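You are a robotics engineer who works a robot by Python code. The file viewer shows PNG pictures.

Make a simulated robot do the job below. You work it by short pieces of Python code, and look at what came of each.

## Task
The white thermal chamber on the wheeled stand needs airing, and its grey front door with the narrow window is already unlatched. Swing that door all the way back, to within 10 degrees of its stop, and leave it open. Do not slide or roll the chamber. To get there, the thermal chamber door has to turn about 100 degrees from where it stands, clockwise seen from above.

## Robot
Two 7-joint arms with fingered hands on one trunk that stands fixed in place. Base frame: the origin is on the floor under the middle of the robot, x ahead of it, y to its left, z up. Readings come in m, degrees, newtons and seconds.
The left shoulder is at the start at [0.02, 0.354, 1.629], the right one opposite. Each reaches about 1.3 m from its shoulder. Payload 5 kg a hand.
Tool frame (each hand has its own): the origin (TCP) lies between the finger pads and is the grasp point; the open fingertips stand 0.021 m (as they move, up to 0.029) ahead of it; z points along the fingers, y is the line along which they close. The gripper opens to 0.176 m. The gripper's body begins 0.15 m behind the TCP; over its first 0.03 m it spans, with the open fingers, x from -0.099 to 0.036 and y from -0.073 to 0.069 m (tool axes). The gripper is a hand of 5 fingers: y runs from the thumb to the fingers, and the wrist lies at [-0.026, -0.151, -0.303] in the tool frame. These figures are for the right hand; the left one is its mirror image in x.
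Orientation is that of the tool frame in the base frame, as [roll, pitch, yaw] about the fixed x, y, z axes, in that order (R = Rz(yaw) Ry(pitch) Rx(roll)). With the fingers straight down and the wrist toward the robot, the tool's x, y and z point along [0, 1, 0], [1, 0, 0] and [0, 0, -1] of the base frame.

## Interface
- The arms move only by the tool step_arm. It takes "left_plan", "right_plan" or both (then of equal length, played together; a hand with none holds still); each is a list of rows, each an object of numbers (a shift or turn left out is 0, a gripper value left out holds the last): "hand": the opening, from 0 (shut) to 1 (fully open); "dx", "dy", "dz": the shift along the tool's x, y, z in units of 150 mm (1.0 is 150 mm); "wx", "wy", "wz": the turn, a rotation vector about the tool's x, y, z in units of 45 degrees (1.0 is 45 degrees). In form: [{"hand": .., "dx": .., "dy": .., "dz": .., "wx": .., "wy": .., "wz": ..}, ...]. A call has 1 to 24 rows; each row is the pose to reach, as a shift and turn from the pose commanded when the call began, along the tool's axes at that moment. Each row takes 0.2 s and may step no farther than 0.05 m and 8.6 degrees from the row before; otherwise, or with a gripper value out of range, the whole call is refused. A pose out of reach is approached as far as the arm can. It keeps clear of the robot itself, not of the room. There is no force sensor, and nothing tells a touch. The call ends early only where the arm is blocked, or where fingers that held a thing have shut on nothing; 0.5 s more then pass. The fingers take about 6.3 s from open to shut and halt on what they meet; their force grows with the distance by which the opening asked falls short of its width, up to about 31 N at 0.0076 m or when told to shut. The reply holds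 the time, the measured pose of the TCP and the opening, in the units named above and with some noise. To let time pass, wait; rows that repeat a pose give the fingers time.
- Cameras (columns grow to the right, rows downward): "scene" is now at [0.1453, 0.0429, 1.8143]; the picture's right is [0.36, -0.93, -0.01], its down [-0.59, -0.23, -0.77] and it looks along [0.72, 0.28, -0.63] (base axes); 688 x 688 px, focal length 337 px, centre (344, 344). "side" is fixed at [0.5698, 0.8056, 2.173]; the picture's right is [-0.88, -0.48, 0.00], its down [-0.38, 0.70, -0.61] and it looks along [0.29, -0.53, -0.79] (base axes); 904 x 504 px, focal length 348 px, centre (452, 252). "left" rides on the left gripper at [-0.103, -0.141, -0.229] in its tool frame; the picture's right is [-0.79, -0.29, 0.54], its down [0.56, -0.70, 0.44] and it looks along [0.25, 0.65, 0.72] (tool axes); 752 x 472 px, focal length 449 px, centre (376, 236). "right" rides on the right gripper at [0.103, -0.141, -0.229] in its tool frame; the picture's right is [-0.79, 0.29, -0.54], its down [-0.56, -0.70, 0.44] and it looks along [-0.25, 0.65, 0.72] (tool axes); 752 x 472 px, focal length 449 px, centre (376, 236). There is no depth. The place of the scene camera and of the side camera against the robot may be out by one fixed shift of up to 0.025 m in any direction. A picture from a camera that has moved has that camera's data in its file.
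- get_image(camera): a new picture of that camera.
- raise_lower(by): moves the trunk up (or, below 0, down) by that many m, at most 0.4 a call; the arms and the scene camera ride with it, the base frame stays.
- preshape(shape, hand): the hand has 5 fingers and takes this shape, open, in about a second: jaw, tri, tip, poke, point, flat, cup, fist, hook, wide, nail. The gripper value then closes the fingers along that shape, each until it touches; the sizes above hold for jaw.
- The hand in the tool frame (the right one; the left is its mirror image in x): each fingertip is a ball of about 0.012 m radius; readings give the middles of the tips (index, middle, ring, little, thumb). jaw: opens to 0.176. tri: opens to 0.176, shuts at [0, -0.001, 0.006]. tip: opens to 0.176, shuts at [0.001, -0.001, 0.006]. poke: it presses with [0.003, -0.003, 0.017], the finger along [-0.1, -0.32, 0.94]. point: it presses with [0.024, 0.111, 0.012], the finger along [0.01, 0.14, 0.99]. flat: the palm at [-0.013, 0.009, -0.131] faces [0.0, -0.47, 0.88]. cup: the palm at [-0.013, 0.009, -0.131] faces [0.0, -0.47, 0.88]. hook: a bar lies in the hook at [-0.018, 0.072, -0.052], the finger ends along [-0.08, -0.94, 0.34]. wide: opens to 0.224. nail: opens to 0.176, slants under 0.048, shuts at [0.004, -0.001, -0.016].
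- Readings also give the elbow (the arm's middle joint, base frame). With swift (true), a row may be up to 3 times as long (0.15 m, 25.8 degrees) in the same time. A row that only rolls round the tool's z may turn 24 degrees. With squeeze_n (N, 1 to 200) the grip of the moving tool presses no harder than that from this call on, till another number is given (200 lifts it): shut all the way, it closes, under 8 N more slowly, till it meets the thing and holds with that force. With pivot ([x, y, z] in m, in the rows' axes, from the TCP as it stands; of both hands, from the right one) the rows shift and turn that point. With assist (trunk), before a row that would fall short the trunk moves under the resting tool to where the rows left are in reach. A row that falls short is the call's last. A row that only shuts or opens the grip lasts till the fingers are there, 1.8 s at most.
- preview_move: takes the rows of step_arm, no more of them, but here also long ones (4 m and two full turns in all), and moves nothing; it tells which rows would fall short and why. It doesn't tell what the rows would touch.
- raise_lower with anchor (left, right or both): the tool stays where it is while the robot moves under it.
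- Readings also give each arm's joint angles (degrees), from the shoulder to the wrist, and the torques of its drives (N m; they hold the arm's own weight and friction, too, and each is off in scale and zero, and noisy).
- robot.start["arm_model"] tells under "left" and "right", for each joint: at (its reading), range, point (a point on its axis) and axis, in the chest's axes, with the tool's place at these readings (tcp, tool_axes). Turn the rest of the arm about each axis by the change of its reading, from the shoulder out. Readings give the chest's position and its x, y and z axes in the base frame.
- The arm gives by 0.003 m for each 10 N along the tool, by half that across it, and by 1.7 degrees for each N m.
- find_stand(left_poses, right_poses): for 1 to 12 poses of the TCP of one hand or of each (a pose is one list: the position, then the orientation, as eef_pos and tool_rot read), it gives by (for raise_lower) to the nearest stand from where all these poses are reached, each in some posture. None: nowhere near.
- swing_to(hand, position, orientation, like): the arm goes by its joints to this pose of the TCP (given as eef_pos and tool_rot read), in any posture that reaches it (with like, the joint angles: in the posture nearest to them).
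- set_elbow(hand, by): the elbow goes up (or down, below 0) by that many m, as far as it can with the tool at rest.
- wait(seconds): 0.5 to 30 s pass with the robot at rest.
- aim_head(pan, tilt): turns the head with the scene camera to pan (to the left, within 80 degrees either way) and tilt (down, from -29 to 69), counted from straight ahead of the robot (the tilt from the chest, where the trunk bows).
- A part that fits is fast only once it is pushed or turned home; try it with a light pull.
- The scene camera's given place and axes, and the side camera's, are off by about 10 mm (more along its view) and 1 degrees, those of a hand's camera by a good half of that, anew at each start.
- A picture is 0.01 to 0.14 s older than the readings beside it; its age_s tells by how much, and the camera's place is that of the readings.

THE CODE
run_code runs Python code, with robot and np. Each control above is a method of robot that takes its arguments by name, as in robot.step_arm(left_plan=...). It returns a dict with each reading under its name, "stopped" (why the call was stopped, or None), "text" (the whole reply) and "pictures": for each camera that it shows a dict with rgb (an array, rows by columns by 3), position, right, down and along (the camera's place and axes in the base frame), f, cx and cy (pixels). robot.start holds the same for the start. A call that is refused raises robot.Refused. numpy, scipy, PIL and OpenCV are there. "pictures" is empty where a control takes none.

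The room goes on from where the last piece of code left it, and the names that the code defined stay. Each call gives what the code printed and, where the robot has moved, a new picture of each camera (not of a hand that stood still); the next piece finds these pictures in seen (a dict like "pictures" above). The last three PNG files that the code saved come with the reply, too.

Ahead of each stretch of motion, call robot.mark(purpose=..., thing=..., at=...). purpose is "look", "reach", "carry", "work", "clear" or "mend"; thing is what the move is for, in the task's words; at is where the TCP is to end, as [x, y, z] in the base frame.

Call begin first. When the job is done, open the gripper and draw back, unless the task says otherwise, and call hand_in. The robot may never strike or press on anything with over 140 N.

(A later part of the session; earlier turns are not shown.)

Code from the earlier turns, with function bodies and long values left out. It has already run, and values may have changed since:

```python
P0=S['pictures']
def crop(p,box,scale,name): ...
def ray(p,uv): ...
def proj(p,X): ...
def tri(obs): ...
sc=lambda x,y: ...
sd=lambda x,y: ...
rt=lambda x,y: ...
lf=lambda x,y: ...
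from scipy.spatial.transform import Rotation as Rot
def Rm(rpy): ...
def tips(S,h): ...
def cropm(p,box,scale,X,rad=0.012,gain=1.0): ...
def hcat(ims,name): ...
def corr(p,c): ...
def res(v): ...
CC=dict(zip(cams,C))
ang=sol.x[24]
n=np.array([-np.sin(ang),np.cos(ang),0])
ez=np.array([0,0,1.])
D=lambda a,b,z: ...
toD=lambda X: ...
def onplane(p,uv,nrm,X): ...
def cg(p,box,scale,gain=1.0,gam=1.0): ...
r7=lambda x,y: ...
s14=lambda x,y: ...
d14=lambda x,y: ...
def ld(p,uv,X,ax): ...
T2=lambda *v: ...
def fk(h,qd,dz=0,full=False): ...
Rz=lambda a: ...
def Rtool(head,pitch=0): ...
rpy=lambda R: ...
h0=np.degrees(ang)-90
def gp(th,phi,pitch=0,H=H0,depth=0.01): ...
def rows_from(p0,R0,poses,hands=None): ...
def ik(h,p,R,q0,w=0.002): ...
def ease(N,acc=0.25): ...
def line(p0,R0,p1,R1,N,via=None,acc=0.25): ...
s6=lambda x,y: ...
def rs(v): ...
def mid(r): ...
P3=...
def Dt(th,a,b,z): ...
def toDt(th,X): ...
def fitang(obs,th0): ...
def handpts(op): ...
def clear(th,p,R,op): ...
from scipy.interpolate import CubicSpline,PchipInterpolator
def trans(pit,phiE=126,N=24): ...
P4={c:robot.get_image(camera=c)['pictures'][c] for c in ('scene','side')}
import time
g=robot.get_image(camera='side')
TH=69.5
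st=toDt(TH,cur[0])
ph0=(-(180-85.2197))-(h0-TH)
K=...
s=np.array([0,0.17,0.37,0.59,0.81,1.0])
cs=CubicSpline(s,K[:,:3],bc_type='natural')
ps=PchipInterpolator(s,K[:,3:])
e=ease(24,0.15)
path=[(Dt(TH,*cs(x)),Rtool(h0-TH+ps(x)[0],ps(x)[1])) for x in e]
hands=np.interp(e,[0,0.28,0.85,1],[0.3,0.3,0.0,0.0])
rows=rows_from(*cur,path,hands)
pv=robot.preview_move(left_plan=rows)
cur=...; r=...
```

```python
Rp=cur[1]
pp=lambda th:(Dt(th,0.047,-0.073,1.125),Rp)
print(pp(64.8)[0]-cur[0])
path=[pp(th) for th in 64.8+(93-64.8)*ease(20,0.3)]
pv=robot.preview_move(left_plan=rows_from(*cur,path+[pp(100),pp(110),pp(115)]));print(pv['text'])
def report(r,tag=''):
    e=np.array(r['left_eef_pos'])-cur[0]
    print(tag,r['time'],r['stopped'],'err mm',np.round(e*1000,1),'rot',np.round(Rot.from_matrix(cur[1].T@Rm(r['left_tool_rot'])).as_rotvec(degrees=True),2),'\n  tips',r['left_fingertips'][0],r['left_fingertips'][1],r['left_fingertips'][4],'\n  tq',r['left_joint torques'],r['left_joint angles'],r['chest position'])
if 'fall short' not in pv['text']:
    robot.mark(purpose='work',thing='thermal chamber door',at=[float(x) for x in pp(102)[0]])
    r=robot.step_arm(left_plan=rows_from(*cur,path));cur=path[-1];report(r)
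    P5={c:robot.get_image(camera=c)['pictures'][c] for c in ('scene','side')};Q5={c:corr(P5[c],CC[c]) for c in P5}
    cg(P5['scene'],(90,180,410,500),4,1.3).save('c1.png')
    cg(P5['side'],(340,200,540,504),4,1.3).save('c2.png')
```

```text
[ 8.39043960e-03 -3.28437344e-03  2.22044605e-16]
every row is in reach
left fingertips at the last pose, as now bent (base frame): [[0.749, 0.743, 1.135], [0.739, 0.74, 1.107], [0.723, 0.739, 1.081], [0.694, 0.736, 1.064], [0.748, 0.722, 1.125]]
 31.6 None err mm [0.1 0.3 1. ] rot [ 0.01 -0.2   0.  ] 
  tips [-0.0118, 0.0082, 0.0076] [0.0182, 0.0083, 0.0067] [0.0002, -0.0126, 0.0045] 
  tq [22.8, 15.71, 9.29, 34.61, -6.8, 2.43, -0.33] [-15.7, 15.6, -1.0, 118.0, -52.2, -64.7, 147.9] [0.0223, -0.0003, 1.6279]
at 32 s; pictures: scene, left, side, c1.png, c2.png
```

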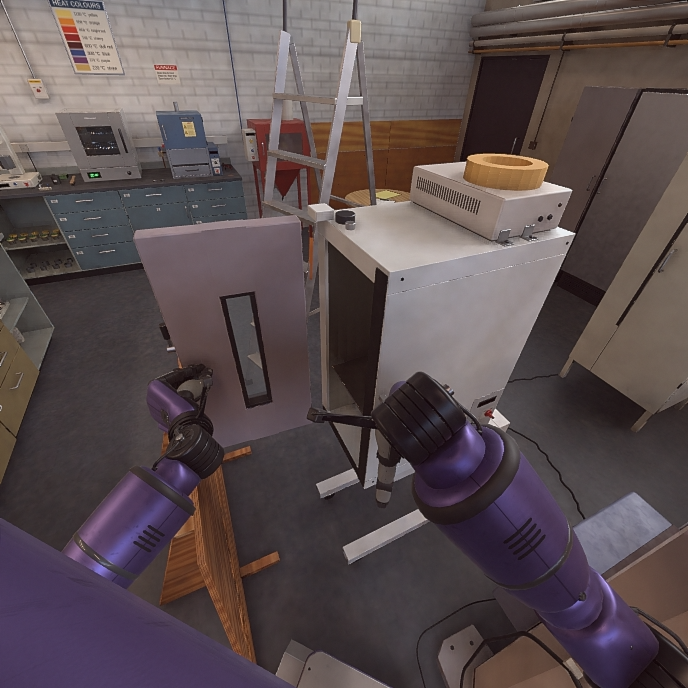

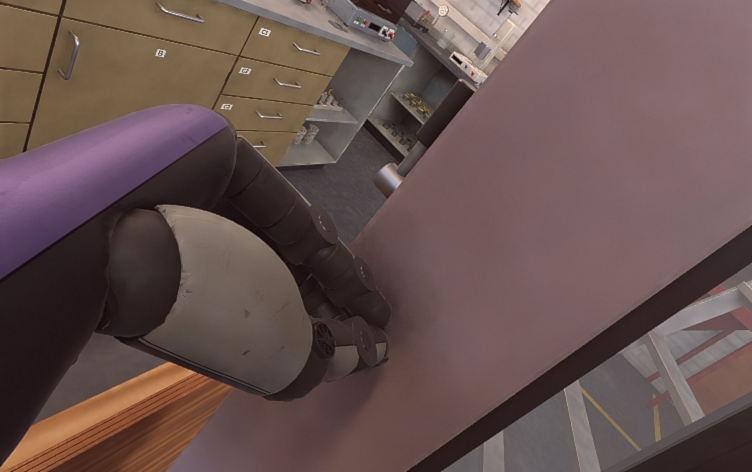

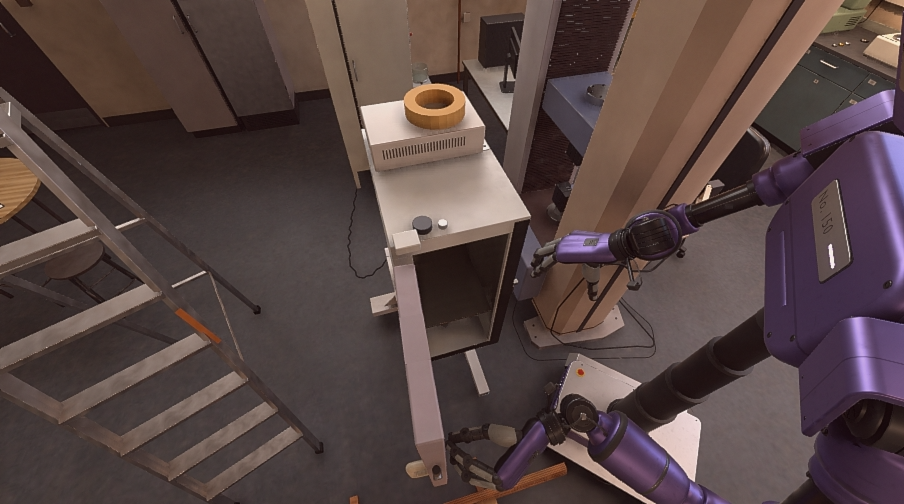

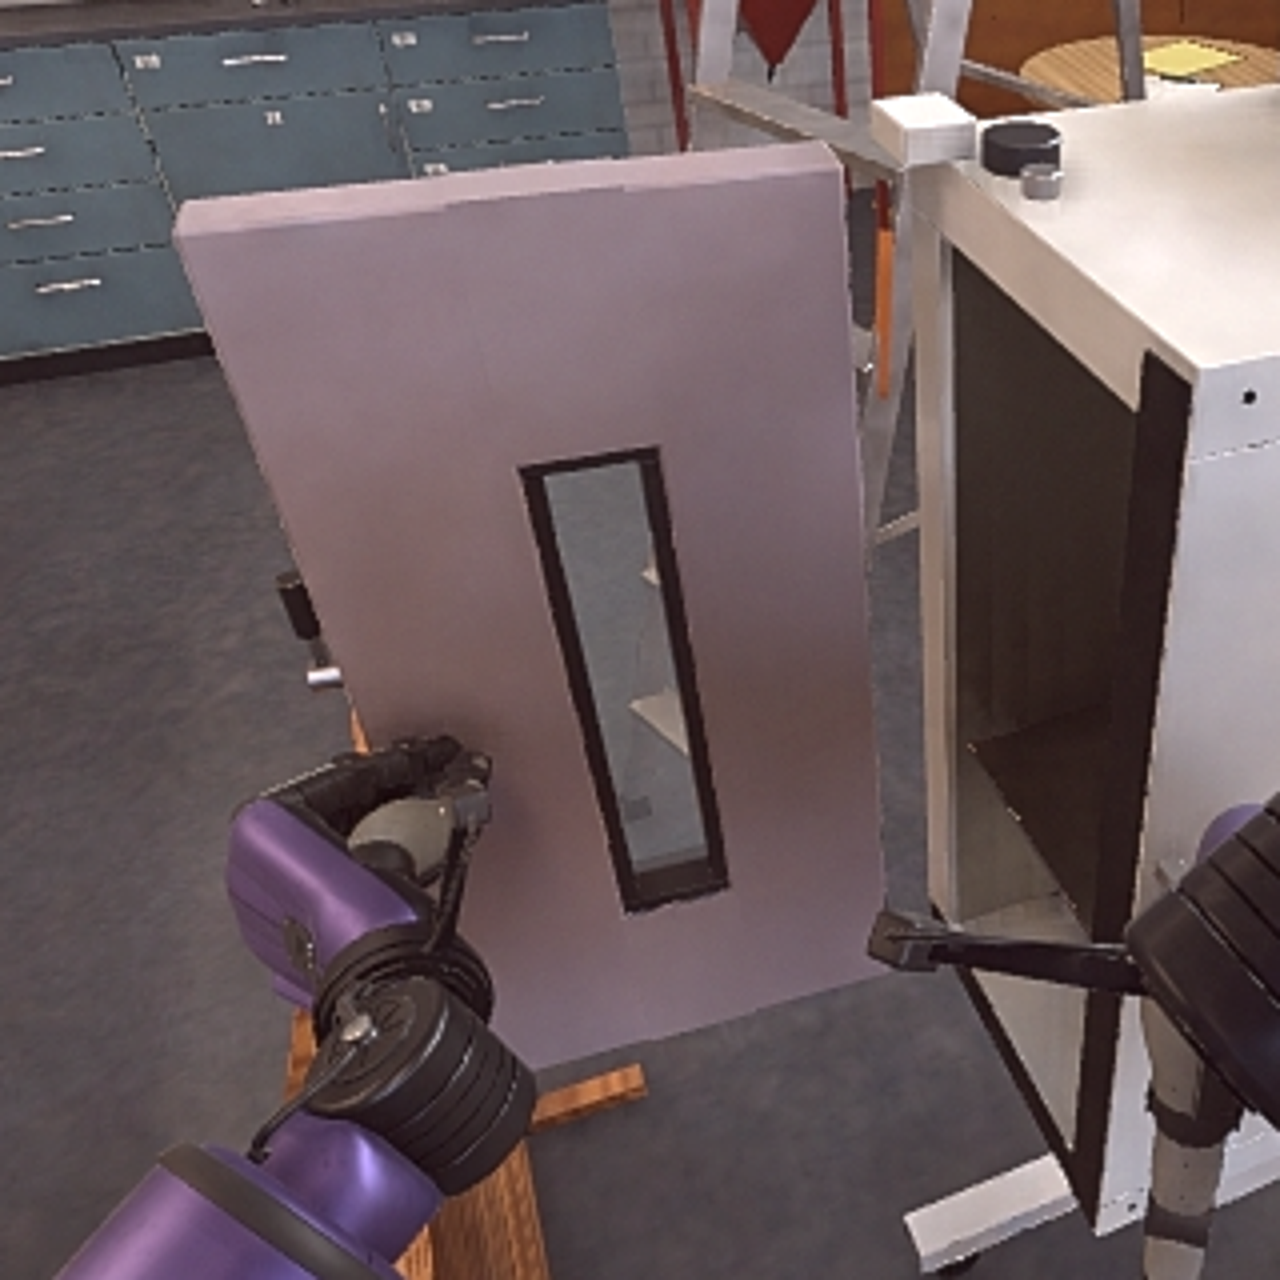

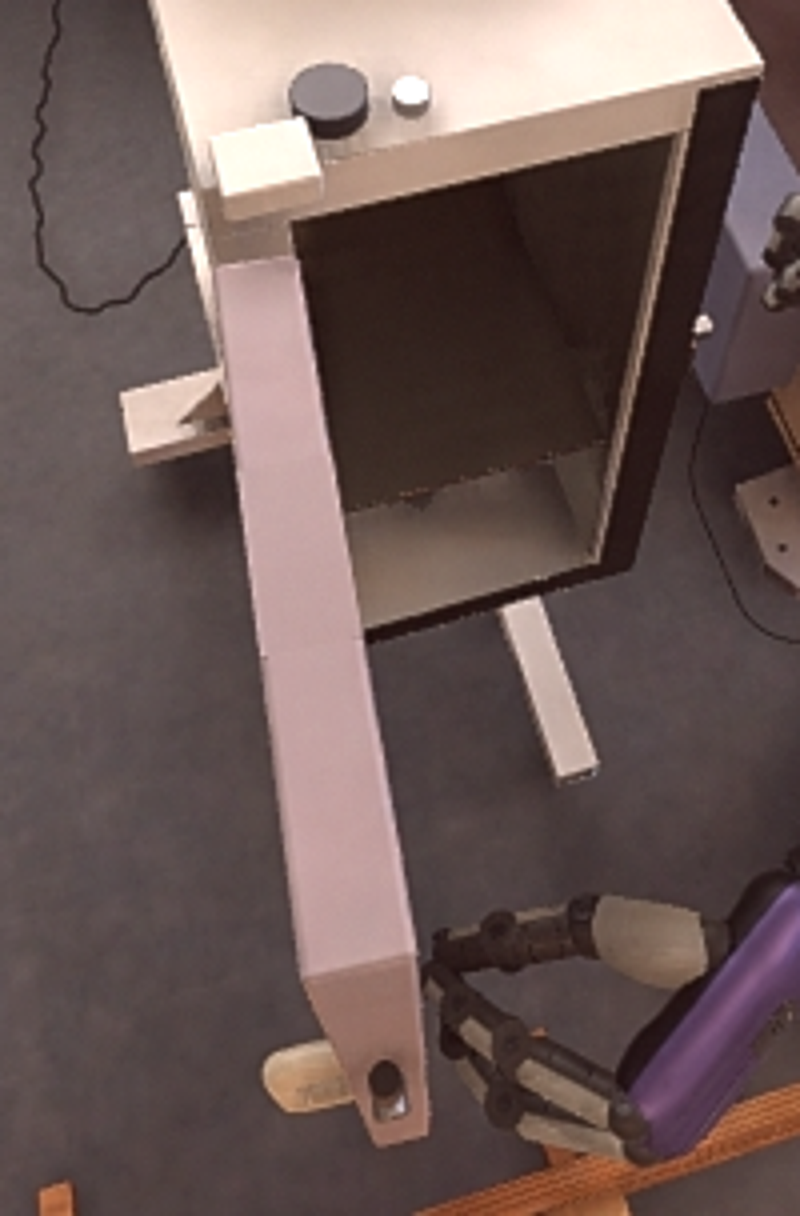

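```python
import cv2
from scipy.ndimage import map_coordinates
def door_angle(p,lo=85,hi=125):
    q=corr(p,CC['side']);g=p['rgb'][:,:,0].astype(float);best=[]
    T=np.arange(lo,hi,0.1)
    for th in T:
        uv=np.array([proj(q,Dt(th,a,0.0,1.516)) for a in np.linspace(0.01,0.12,15)])-0.5
        f=lambda dx:map_coordinates(g,[uv[:,1],uv[:,0]+dx],order=1).mean()
        best.append(f(0.5)+f(1.5)-f(-0.5)-f(-1.5))
    return round(T[int(np.argmax(best))],1),round(max(best))
def shift(p):
    o=[]
    for (x0,y0,x1,y1) in((375,95,480,165),(395,212,455,238),(468,372,495,398)):
        a=cv2.cvtColor(P0['side']['rgb'][y0:y1,x0:x1],cv2.COLOR_RGB2GRAY).astype(np.float32);b=cv2.cvtColor(p['rgb'][y0:y1,x0:x1],cv2.COLOR_RGB2GRAY).astype(np.float32)
        try: o.append(np.round(cv2.findTransformECC(a,b,np.eye(2,3,dtype=np.float32),cv2.MOTION_TRANSLATION)[1][:,2].astype(float),2).tolist())
        except Exception as ex: o.append([9,9])
    return o
print(door_angle(P5['side']),shift(P5['side']))
print(fitang([(Q5['side'],'top_front_near',(340+303/4,200+977/4)),(Q5['side'],'top_back_near',(340+416/4,200+953/4))],93))
print(fitang([(Q5['scene'],'top_front_near',(90+184/4,180+202/4)),(Q5['scene'],'top_back_near',(90+176/4,180+236/4))],93))
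A=tri([(Q5['side'],np.array((340+416/4,200+953/4))),(Q5['scene'],np.array((90+176/4,180+236/4)))]);B=tri([(Q5['side'],np.array((340+297/4,200+257/4))),(Q5['scene'],np.array((90+841/4,180+165/4)))])
d=A[0]-B[0];print(A,B,np.degrees(ang)+180-np.degrees(np.arctan2(d[1],d[0])))
```

```text
(np.float64(94.7), 118) [[0.01, 0.01], [0.0, 0.04], [-0.01, -0.01]]
(np.float64(94.54145783235508), array([ 0.1, -2.2, -1.6, -2.6]))
(np.float64(93.72618176900473), array([ 1. ,  1. ,  1. , -0.9]))
(array([0.64125606, 0.70454448, 1.51443598]), [array([-0.2, -0.4]), array([-0.3,  0.1])]) (array([0.88706934, 0.42468885, 1.51653306]), [array([-0.1, -0.4]), array([-0.2,  0.2])]) 95.01944816674182
at 32 s; pictures: none, as the robot has not moved
```

```python
last_th,last_a=93,94.7
t0=np.array(r['left_fingertips'])
for th in (95.5,97.5,99.2,101,102.8,104.4):
    path=[pp(x) for x in last_th+(th-last_th)*np.array([0.3,0.72,1.0])]
    r=robot.step_arm(left_plan=rows_from(*cur,path));cur=path[-1];report(r,th)
    ps_=robot.get_image(camera='side')['pictures']['side']
    a,sc_=door_angle(ps_);sh=shift(ps_)
    lag=-(np.array(r['left_eef_pos'])-cur[0])@(Rz(-th)@n);df=np.abs(np.array(r['left_fingertips'])-t0).max()
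    print('  angle',a,sc_,'shift',sh,'lag',round(lag,4),'finger',round(df,4))
    hit=r['stopped'] or lag>0.0018 or df>0.0015 or (a-last_a)<(th-last_th)-0.6 or np.abs(sh).max()>0.5
    last_th,last_a=th,a
    if hit: print('resistance');break
```

```text
95.5 32.8 None err mm [-0.5  0.1  0.5] rot [ 0.01 -0.2   0.  ] 
  tips [-0.0118, 0.0082, 0.0076] [0.0182, 0.0083, 0.0067] [0.0002, -0.0126, 0.0045] 
  tq [24.23, 18.3, 10.49, 35.58, -6.74, 2.63, -0.26] [-14.9, 16.6, -0.5, 117.1, -50.9, -64.4, 147.9] [0.0222, -0.0002, 1.6276]
  angle 97.2 121 shift [[0.01, 0.01], [-0.0, 0.04], [-0.01, -0.02]] lag 0.0004 finger 0.0
97.5 33.8 None err mm [-2.2 -0.3  1. ] rot [ 0.01 -0.2   0.  ] 
  tips [-0.0118, 0.0082, 0.0076] [0.0182, 0.0083, 0.0067] [0.0002, -0.0126, 0.0045] 
  tq [24.59, 18.63, 10.16, 34.96, -6.51, 2.54, -0.15] [-14.1, 17.0, 0.2, 116.3, -50.0, -63.8, 147.6] [0.0222, -0.0001, 1.6276]
  angle 99.0 125 shift [[0.01, 0.01], [0.01, 0.05], [-0.01, -0.02]] lag 0.0019 finger 0.0
resistance
at 34 s; pictures: scene, left, side
```

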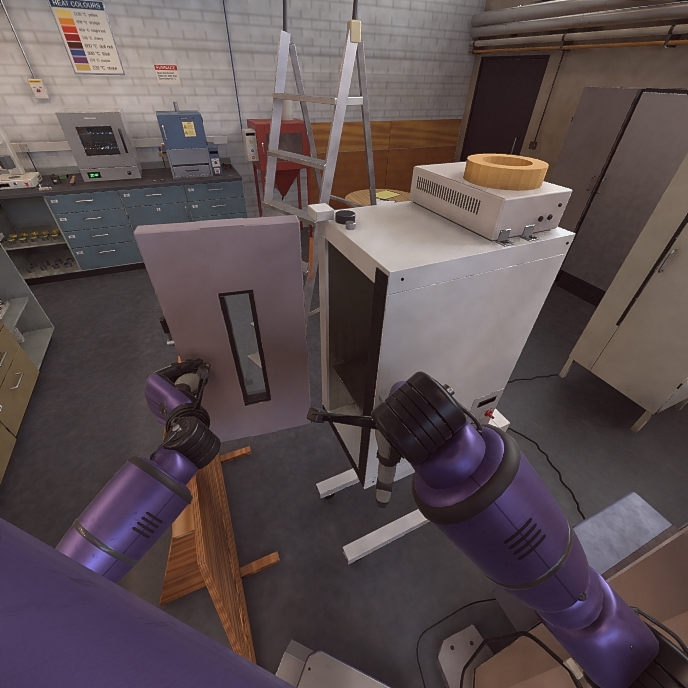

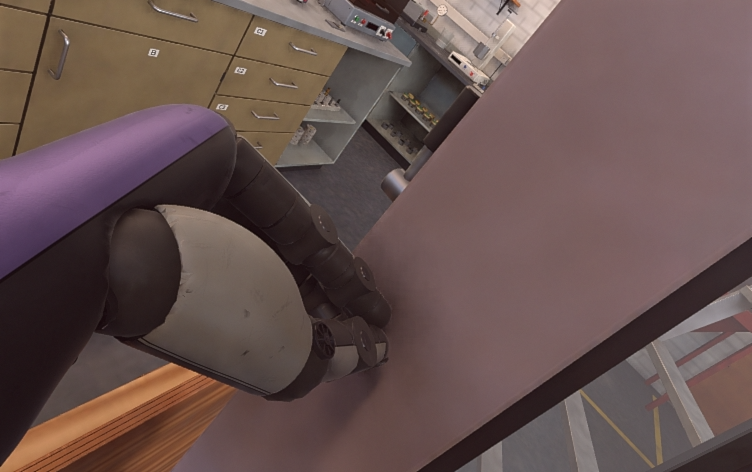

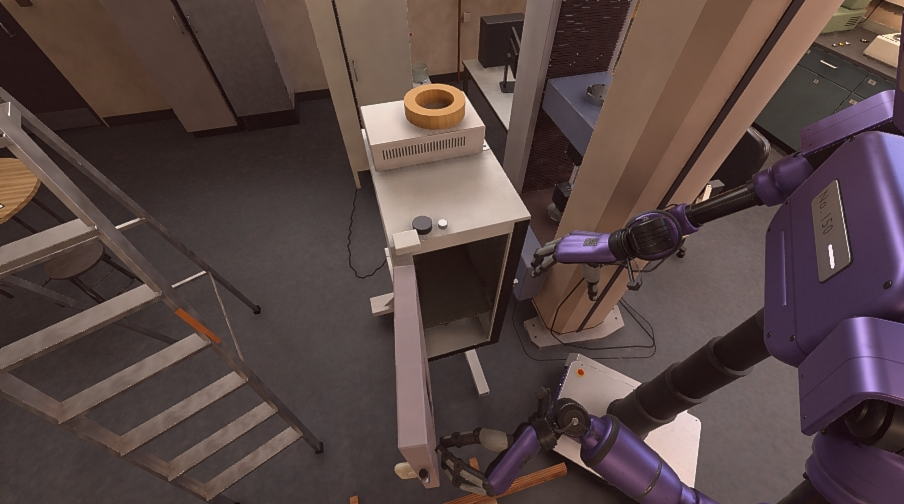

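```python
tq0=np.array(r['left_joint torques'])
for th in (99.6,101.4,103.1,104.6):
    path=[pp(x) for x in last_th+(th-last_th)*np.array([0.3,0.72,1.0])]
    r=robot.step_arm(left_plan=rows_from(*cur,path));cur=path[-1];report(r,th)
    ps_=robot.get_image(camera='side')['pictures']['side']
    a,sc_=door_angle(ps_);sh=shift(ps_)
    lag=-(np.array(r['left_eef_pos'])-cur[0])@(Rz(-th)@n);df=np.abs(np.array(r['left_fingertips'])-t0).max()
    dq=np.array(r['left_joint torques'])-tq0;tq0=np.array(r['left_joint torques'])
    print('  angle',a,sc_,'shift',sh,'lag',round(lag,4),'finger',round(df,4),'dq',np.round(dq,1))
    hit=r['stopped'] or lag>0.0035 or df>0.0015 or (a-last_a)<(th-last_th)-0.6 or np.abs(sh).max()>0.5 or dq[0]+dq[1]<-3
    last_th,last_a=th,a
    if hit: print('resistance');break
```

```text
99.6 34.8 None err mm [-4.8 -2.8  2.4] rot [ 0.01 -0.3   0.  ] 
  tips [-0.0105, 0.0041, 0.0057] [0.0182, 0.0083, 0.0067] [0.0011, -0.0153, 0.0051] 
  tq [29.37, 22.72, 12.25, 35.67, -6.96, 3.28, -0.1] [-13.8, 17.8, 0.4, 115.6, -49.3, -63.7, 148.0] [0.0217, -0.0008, 1.628]
  angle 99.6 123 shift [[0.01, 0.01], [0.0, 0.05], [-0.0, -0.02]] lag 0.0055 finger 0.0041 dq [ 4.8  4.1  2.1  0.7 -0.5  0.7  0. ]
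resistance
at 35 s; pictures: scene, left, side
```

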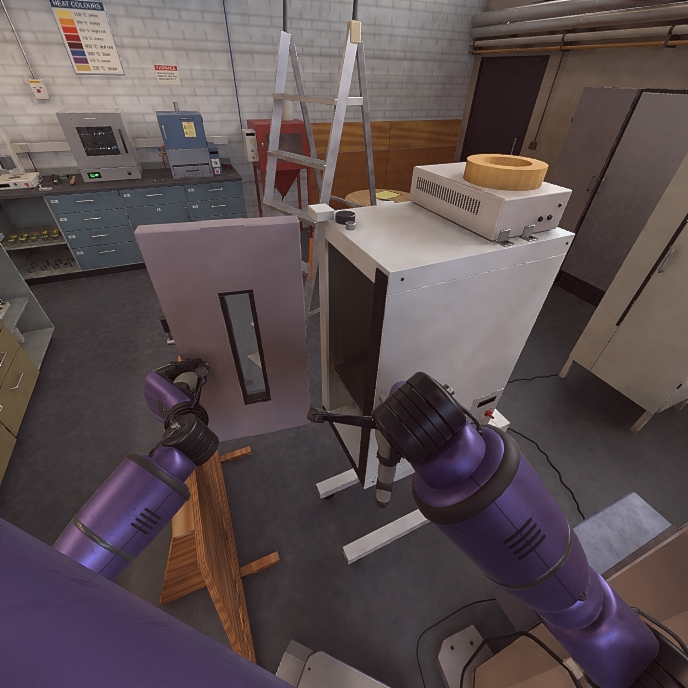

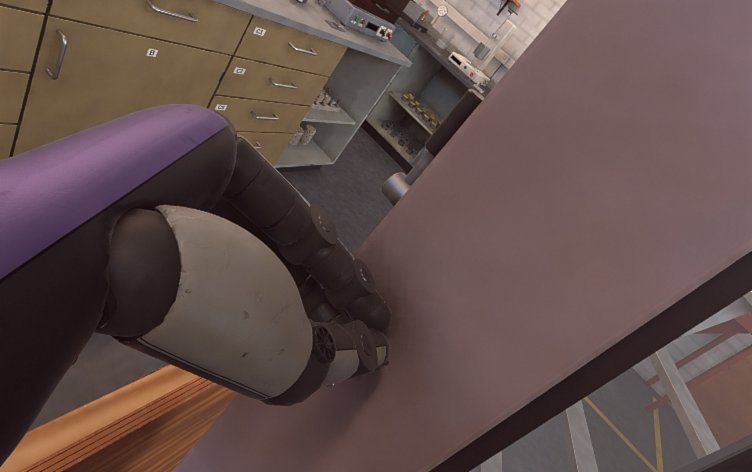

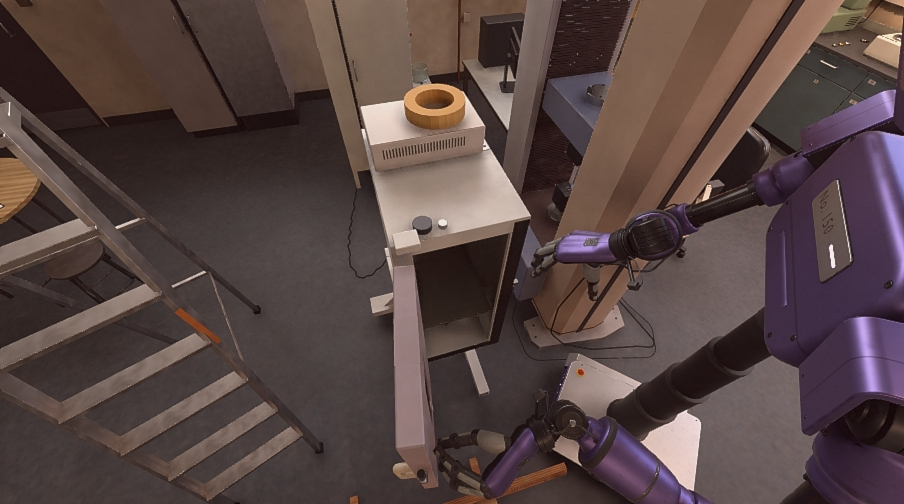

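```python
nn=Rz(-99.6)@n
pe=cur[0]-0.17*nn+0.03*ez
path=line(*cur,pe,Rp,24,acc=0.3)
hands=np.interp(np.arange(24),[0,3,23],[0,0,1])
rows=rows_from(*cur,path,hands)
pv=robot.preview_move(left_plan=rows);print(pv['text'])
if 'fall short' not in pv['text']:
    robot.mark(purpose='clear',thing='thermal chamber door',at=[float(x) for x in pe])
    r=robot.step_arm(left_plan=rows);cur=path[-1];print(r['text'])
    for i in range(2):
        ps_=robot.get_image(camera='side')['pictures']['side'];print(door_angle(ps_),shift(ps_));time.sleep(2.4)
```

```text
every row is in reach
left fingertips at the last pose, as now bent (base frame): [[0.545, 0.578, 1.164], [0.534, 0.579, 1.136], [0.519, 0.578, 1.111], [0.49, 0.574, 1.094], [0.545, 0.558, 1.154]]
time: 40.5
left_eef_pos: [0.5363, 0.5733, 1.1556]
left_tool_rot: [180.0, 70.3, -167.1]
left_gripper_width: 0.1693
left_shape: jaw
left_fingertips: [[-0.0113, 0.0953, 0.0071], [0.0183, 0.1014, 0.007], [0.0494, 0.101, 0.0], [0.0754, 0.0964, -0.0314], [-0.0008, -0.102, 0.0042]]
left_joint angles: [-28.6, 11.8, -5.7, 131.7, -60.7, -68.6, 148.9]
left_joint torques: [9.57, 10.76, 5.97, 35.5, -6.89, 2.45, -0.42]
left_elbow: [-0.1817, 0.4528, 1.1818]
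right_eef_pos: [0.5581, 0.0538, 1.1866]
right_tool_rot: [-179.8, -0.1, 89.9]
right_gripper_width: 0.1758
right_shape: jaw
right_fingertips: [[0.0104, 0.1002, 0.0064], [-0.0192, 0.0996, 0.007], [-0.0478, 0.1014, -0.0003], [-0.075, 0.0978, -0.0323], [0.0005, -0.1008, 0.0037]]
right_joint angles: [33.0, 1.5, -58.7, 119.9, -3.5, -116.2, 57.3]
right_joint torques: [29.49, -12.85, 22.32, 28.72, -4.06, 3.02, 0.27]
right_elbow: [0.3081, -0.3353, 1.2182]
left joints allow a turn about the tool's z of: [290.0, -100.0]
trunk travel left (down, up): [-0.786, 0.015]
chest position: [0.0231, 0.0009, 1.629]
chest axes: [[0.9999, 0.0, -0.0137], [0.0, 1.0, -0.0001], [0.0137, 0.0001, 0.9999]]
head pan, tilt: [21.2, 38.5]
(np.float64(99.6), 123) [[0.0, 0.01], [0.01, 0.05], [-0.01, -0.01]]
(np.float64(99.6), 123) [[0.0, 0.01], [0.0, 0.05], [-0.01, -0.0]]
at 43 s; pictures: scene, left, side
```

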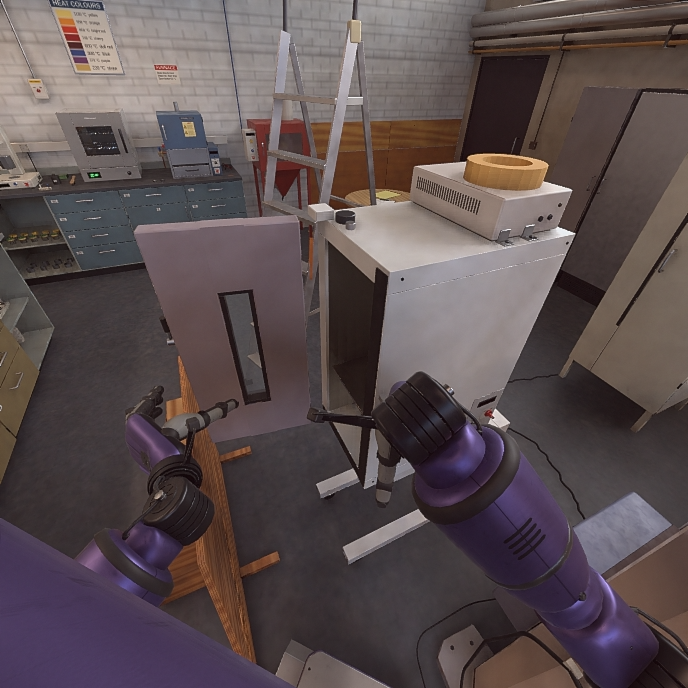

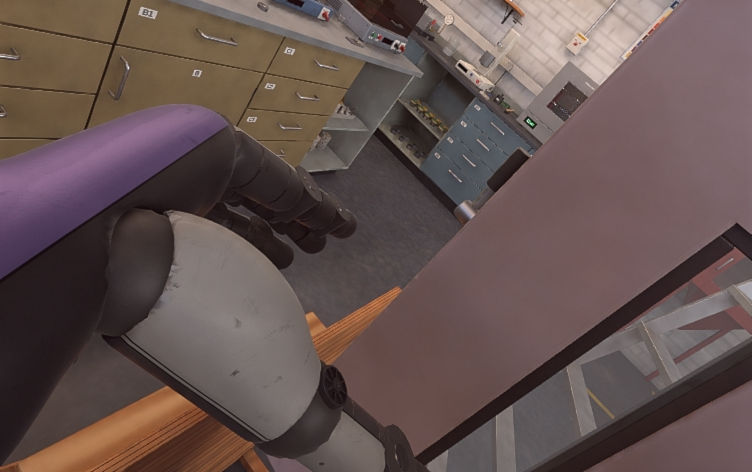

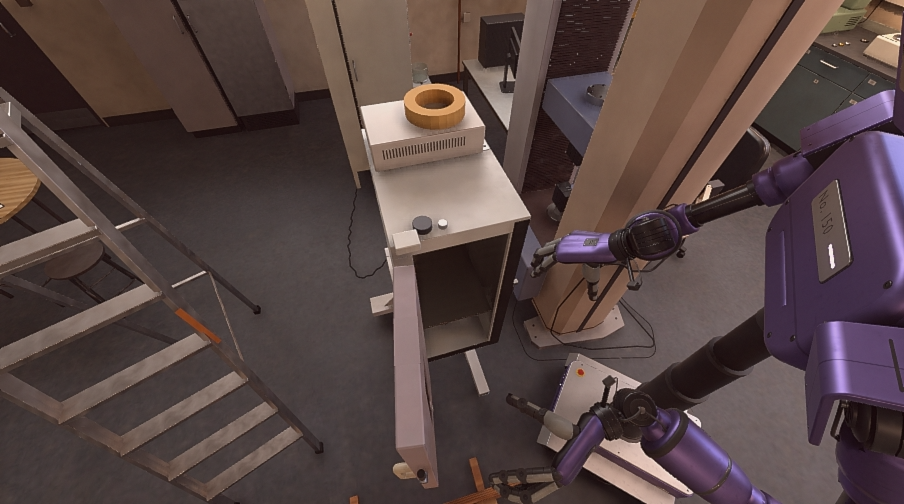

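Request:
hand_in()

```text
Handed in.
```

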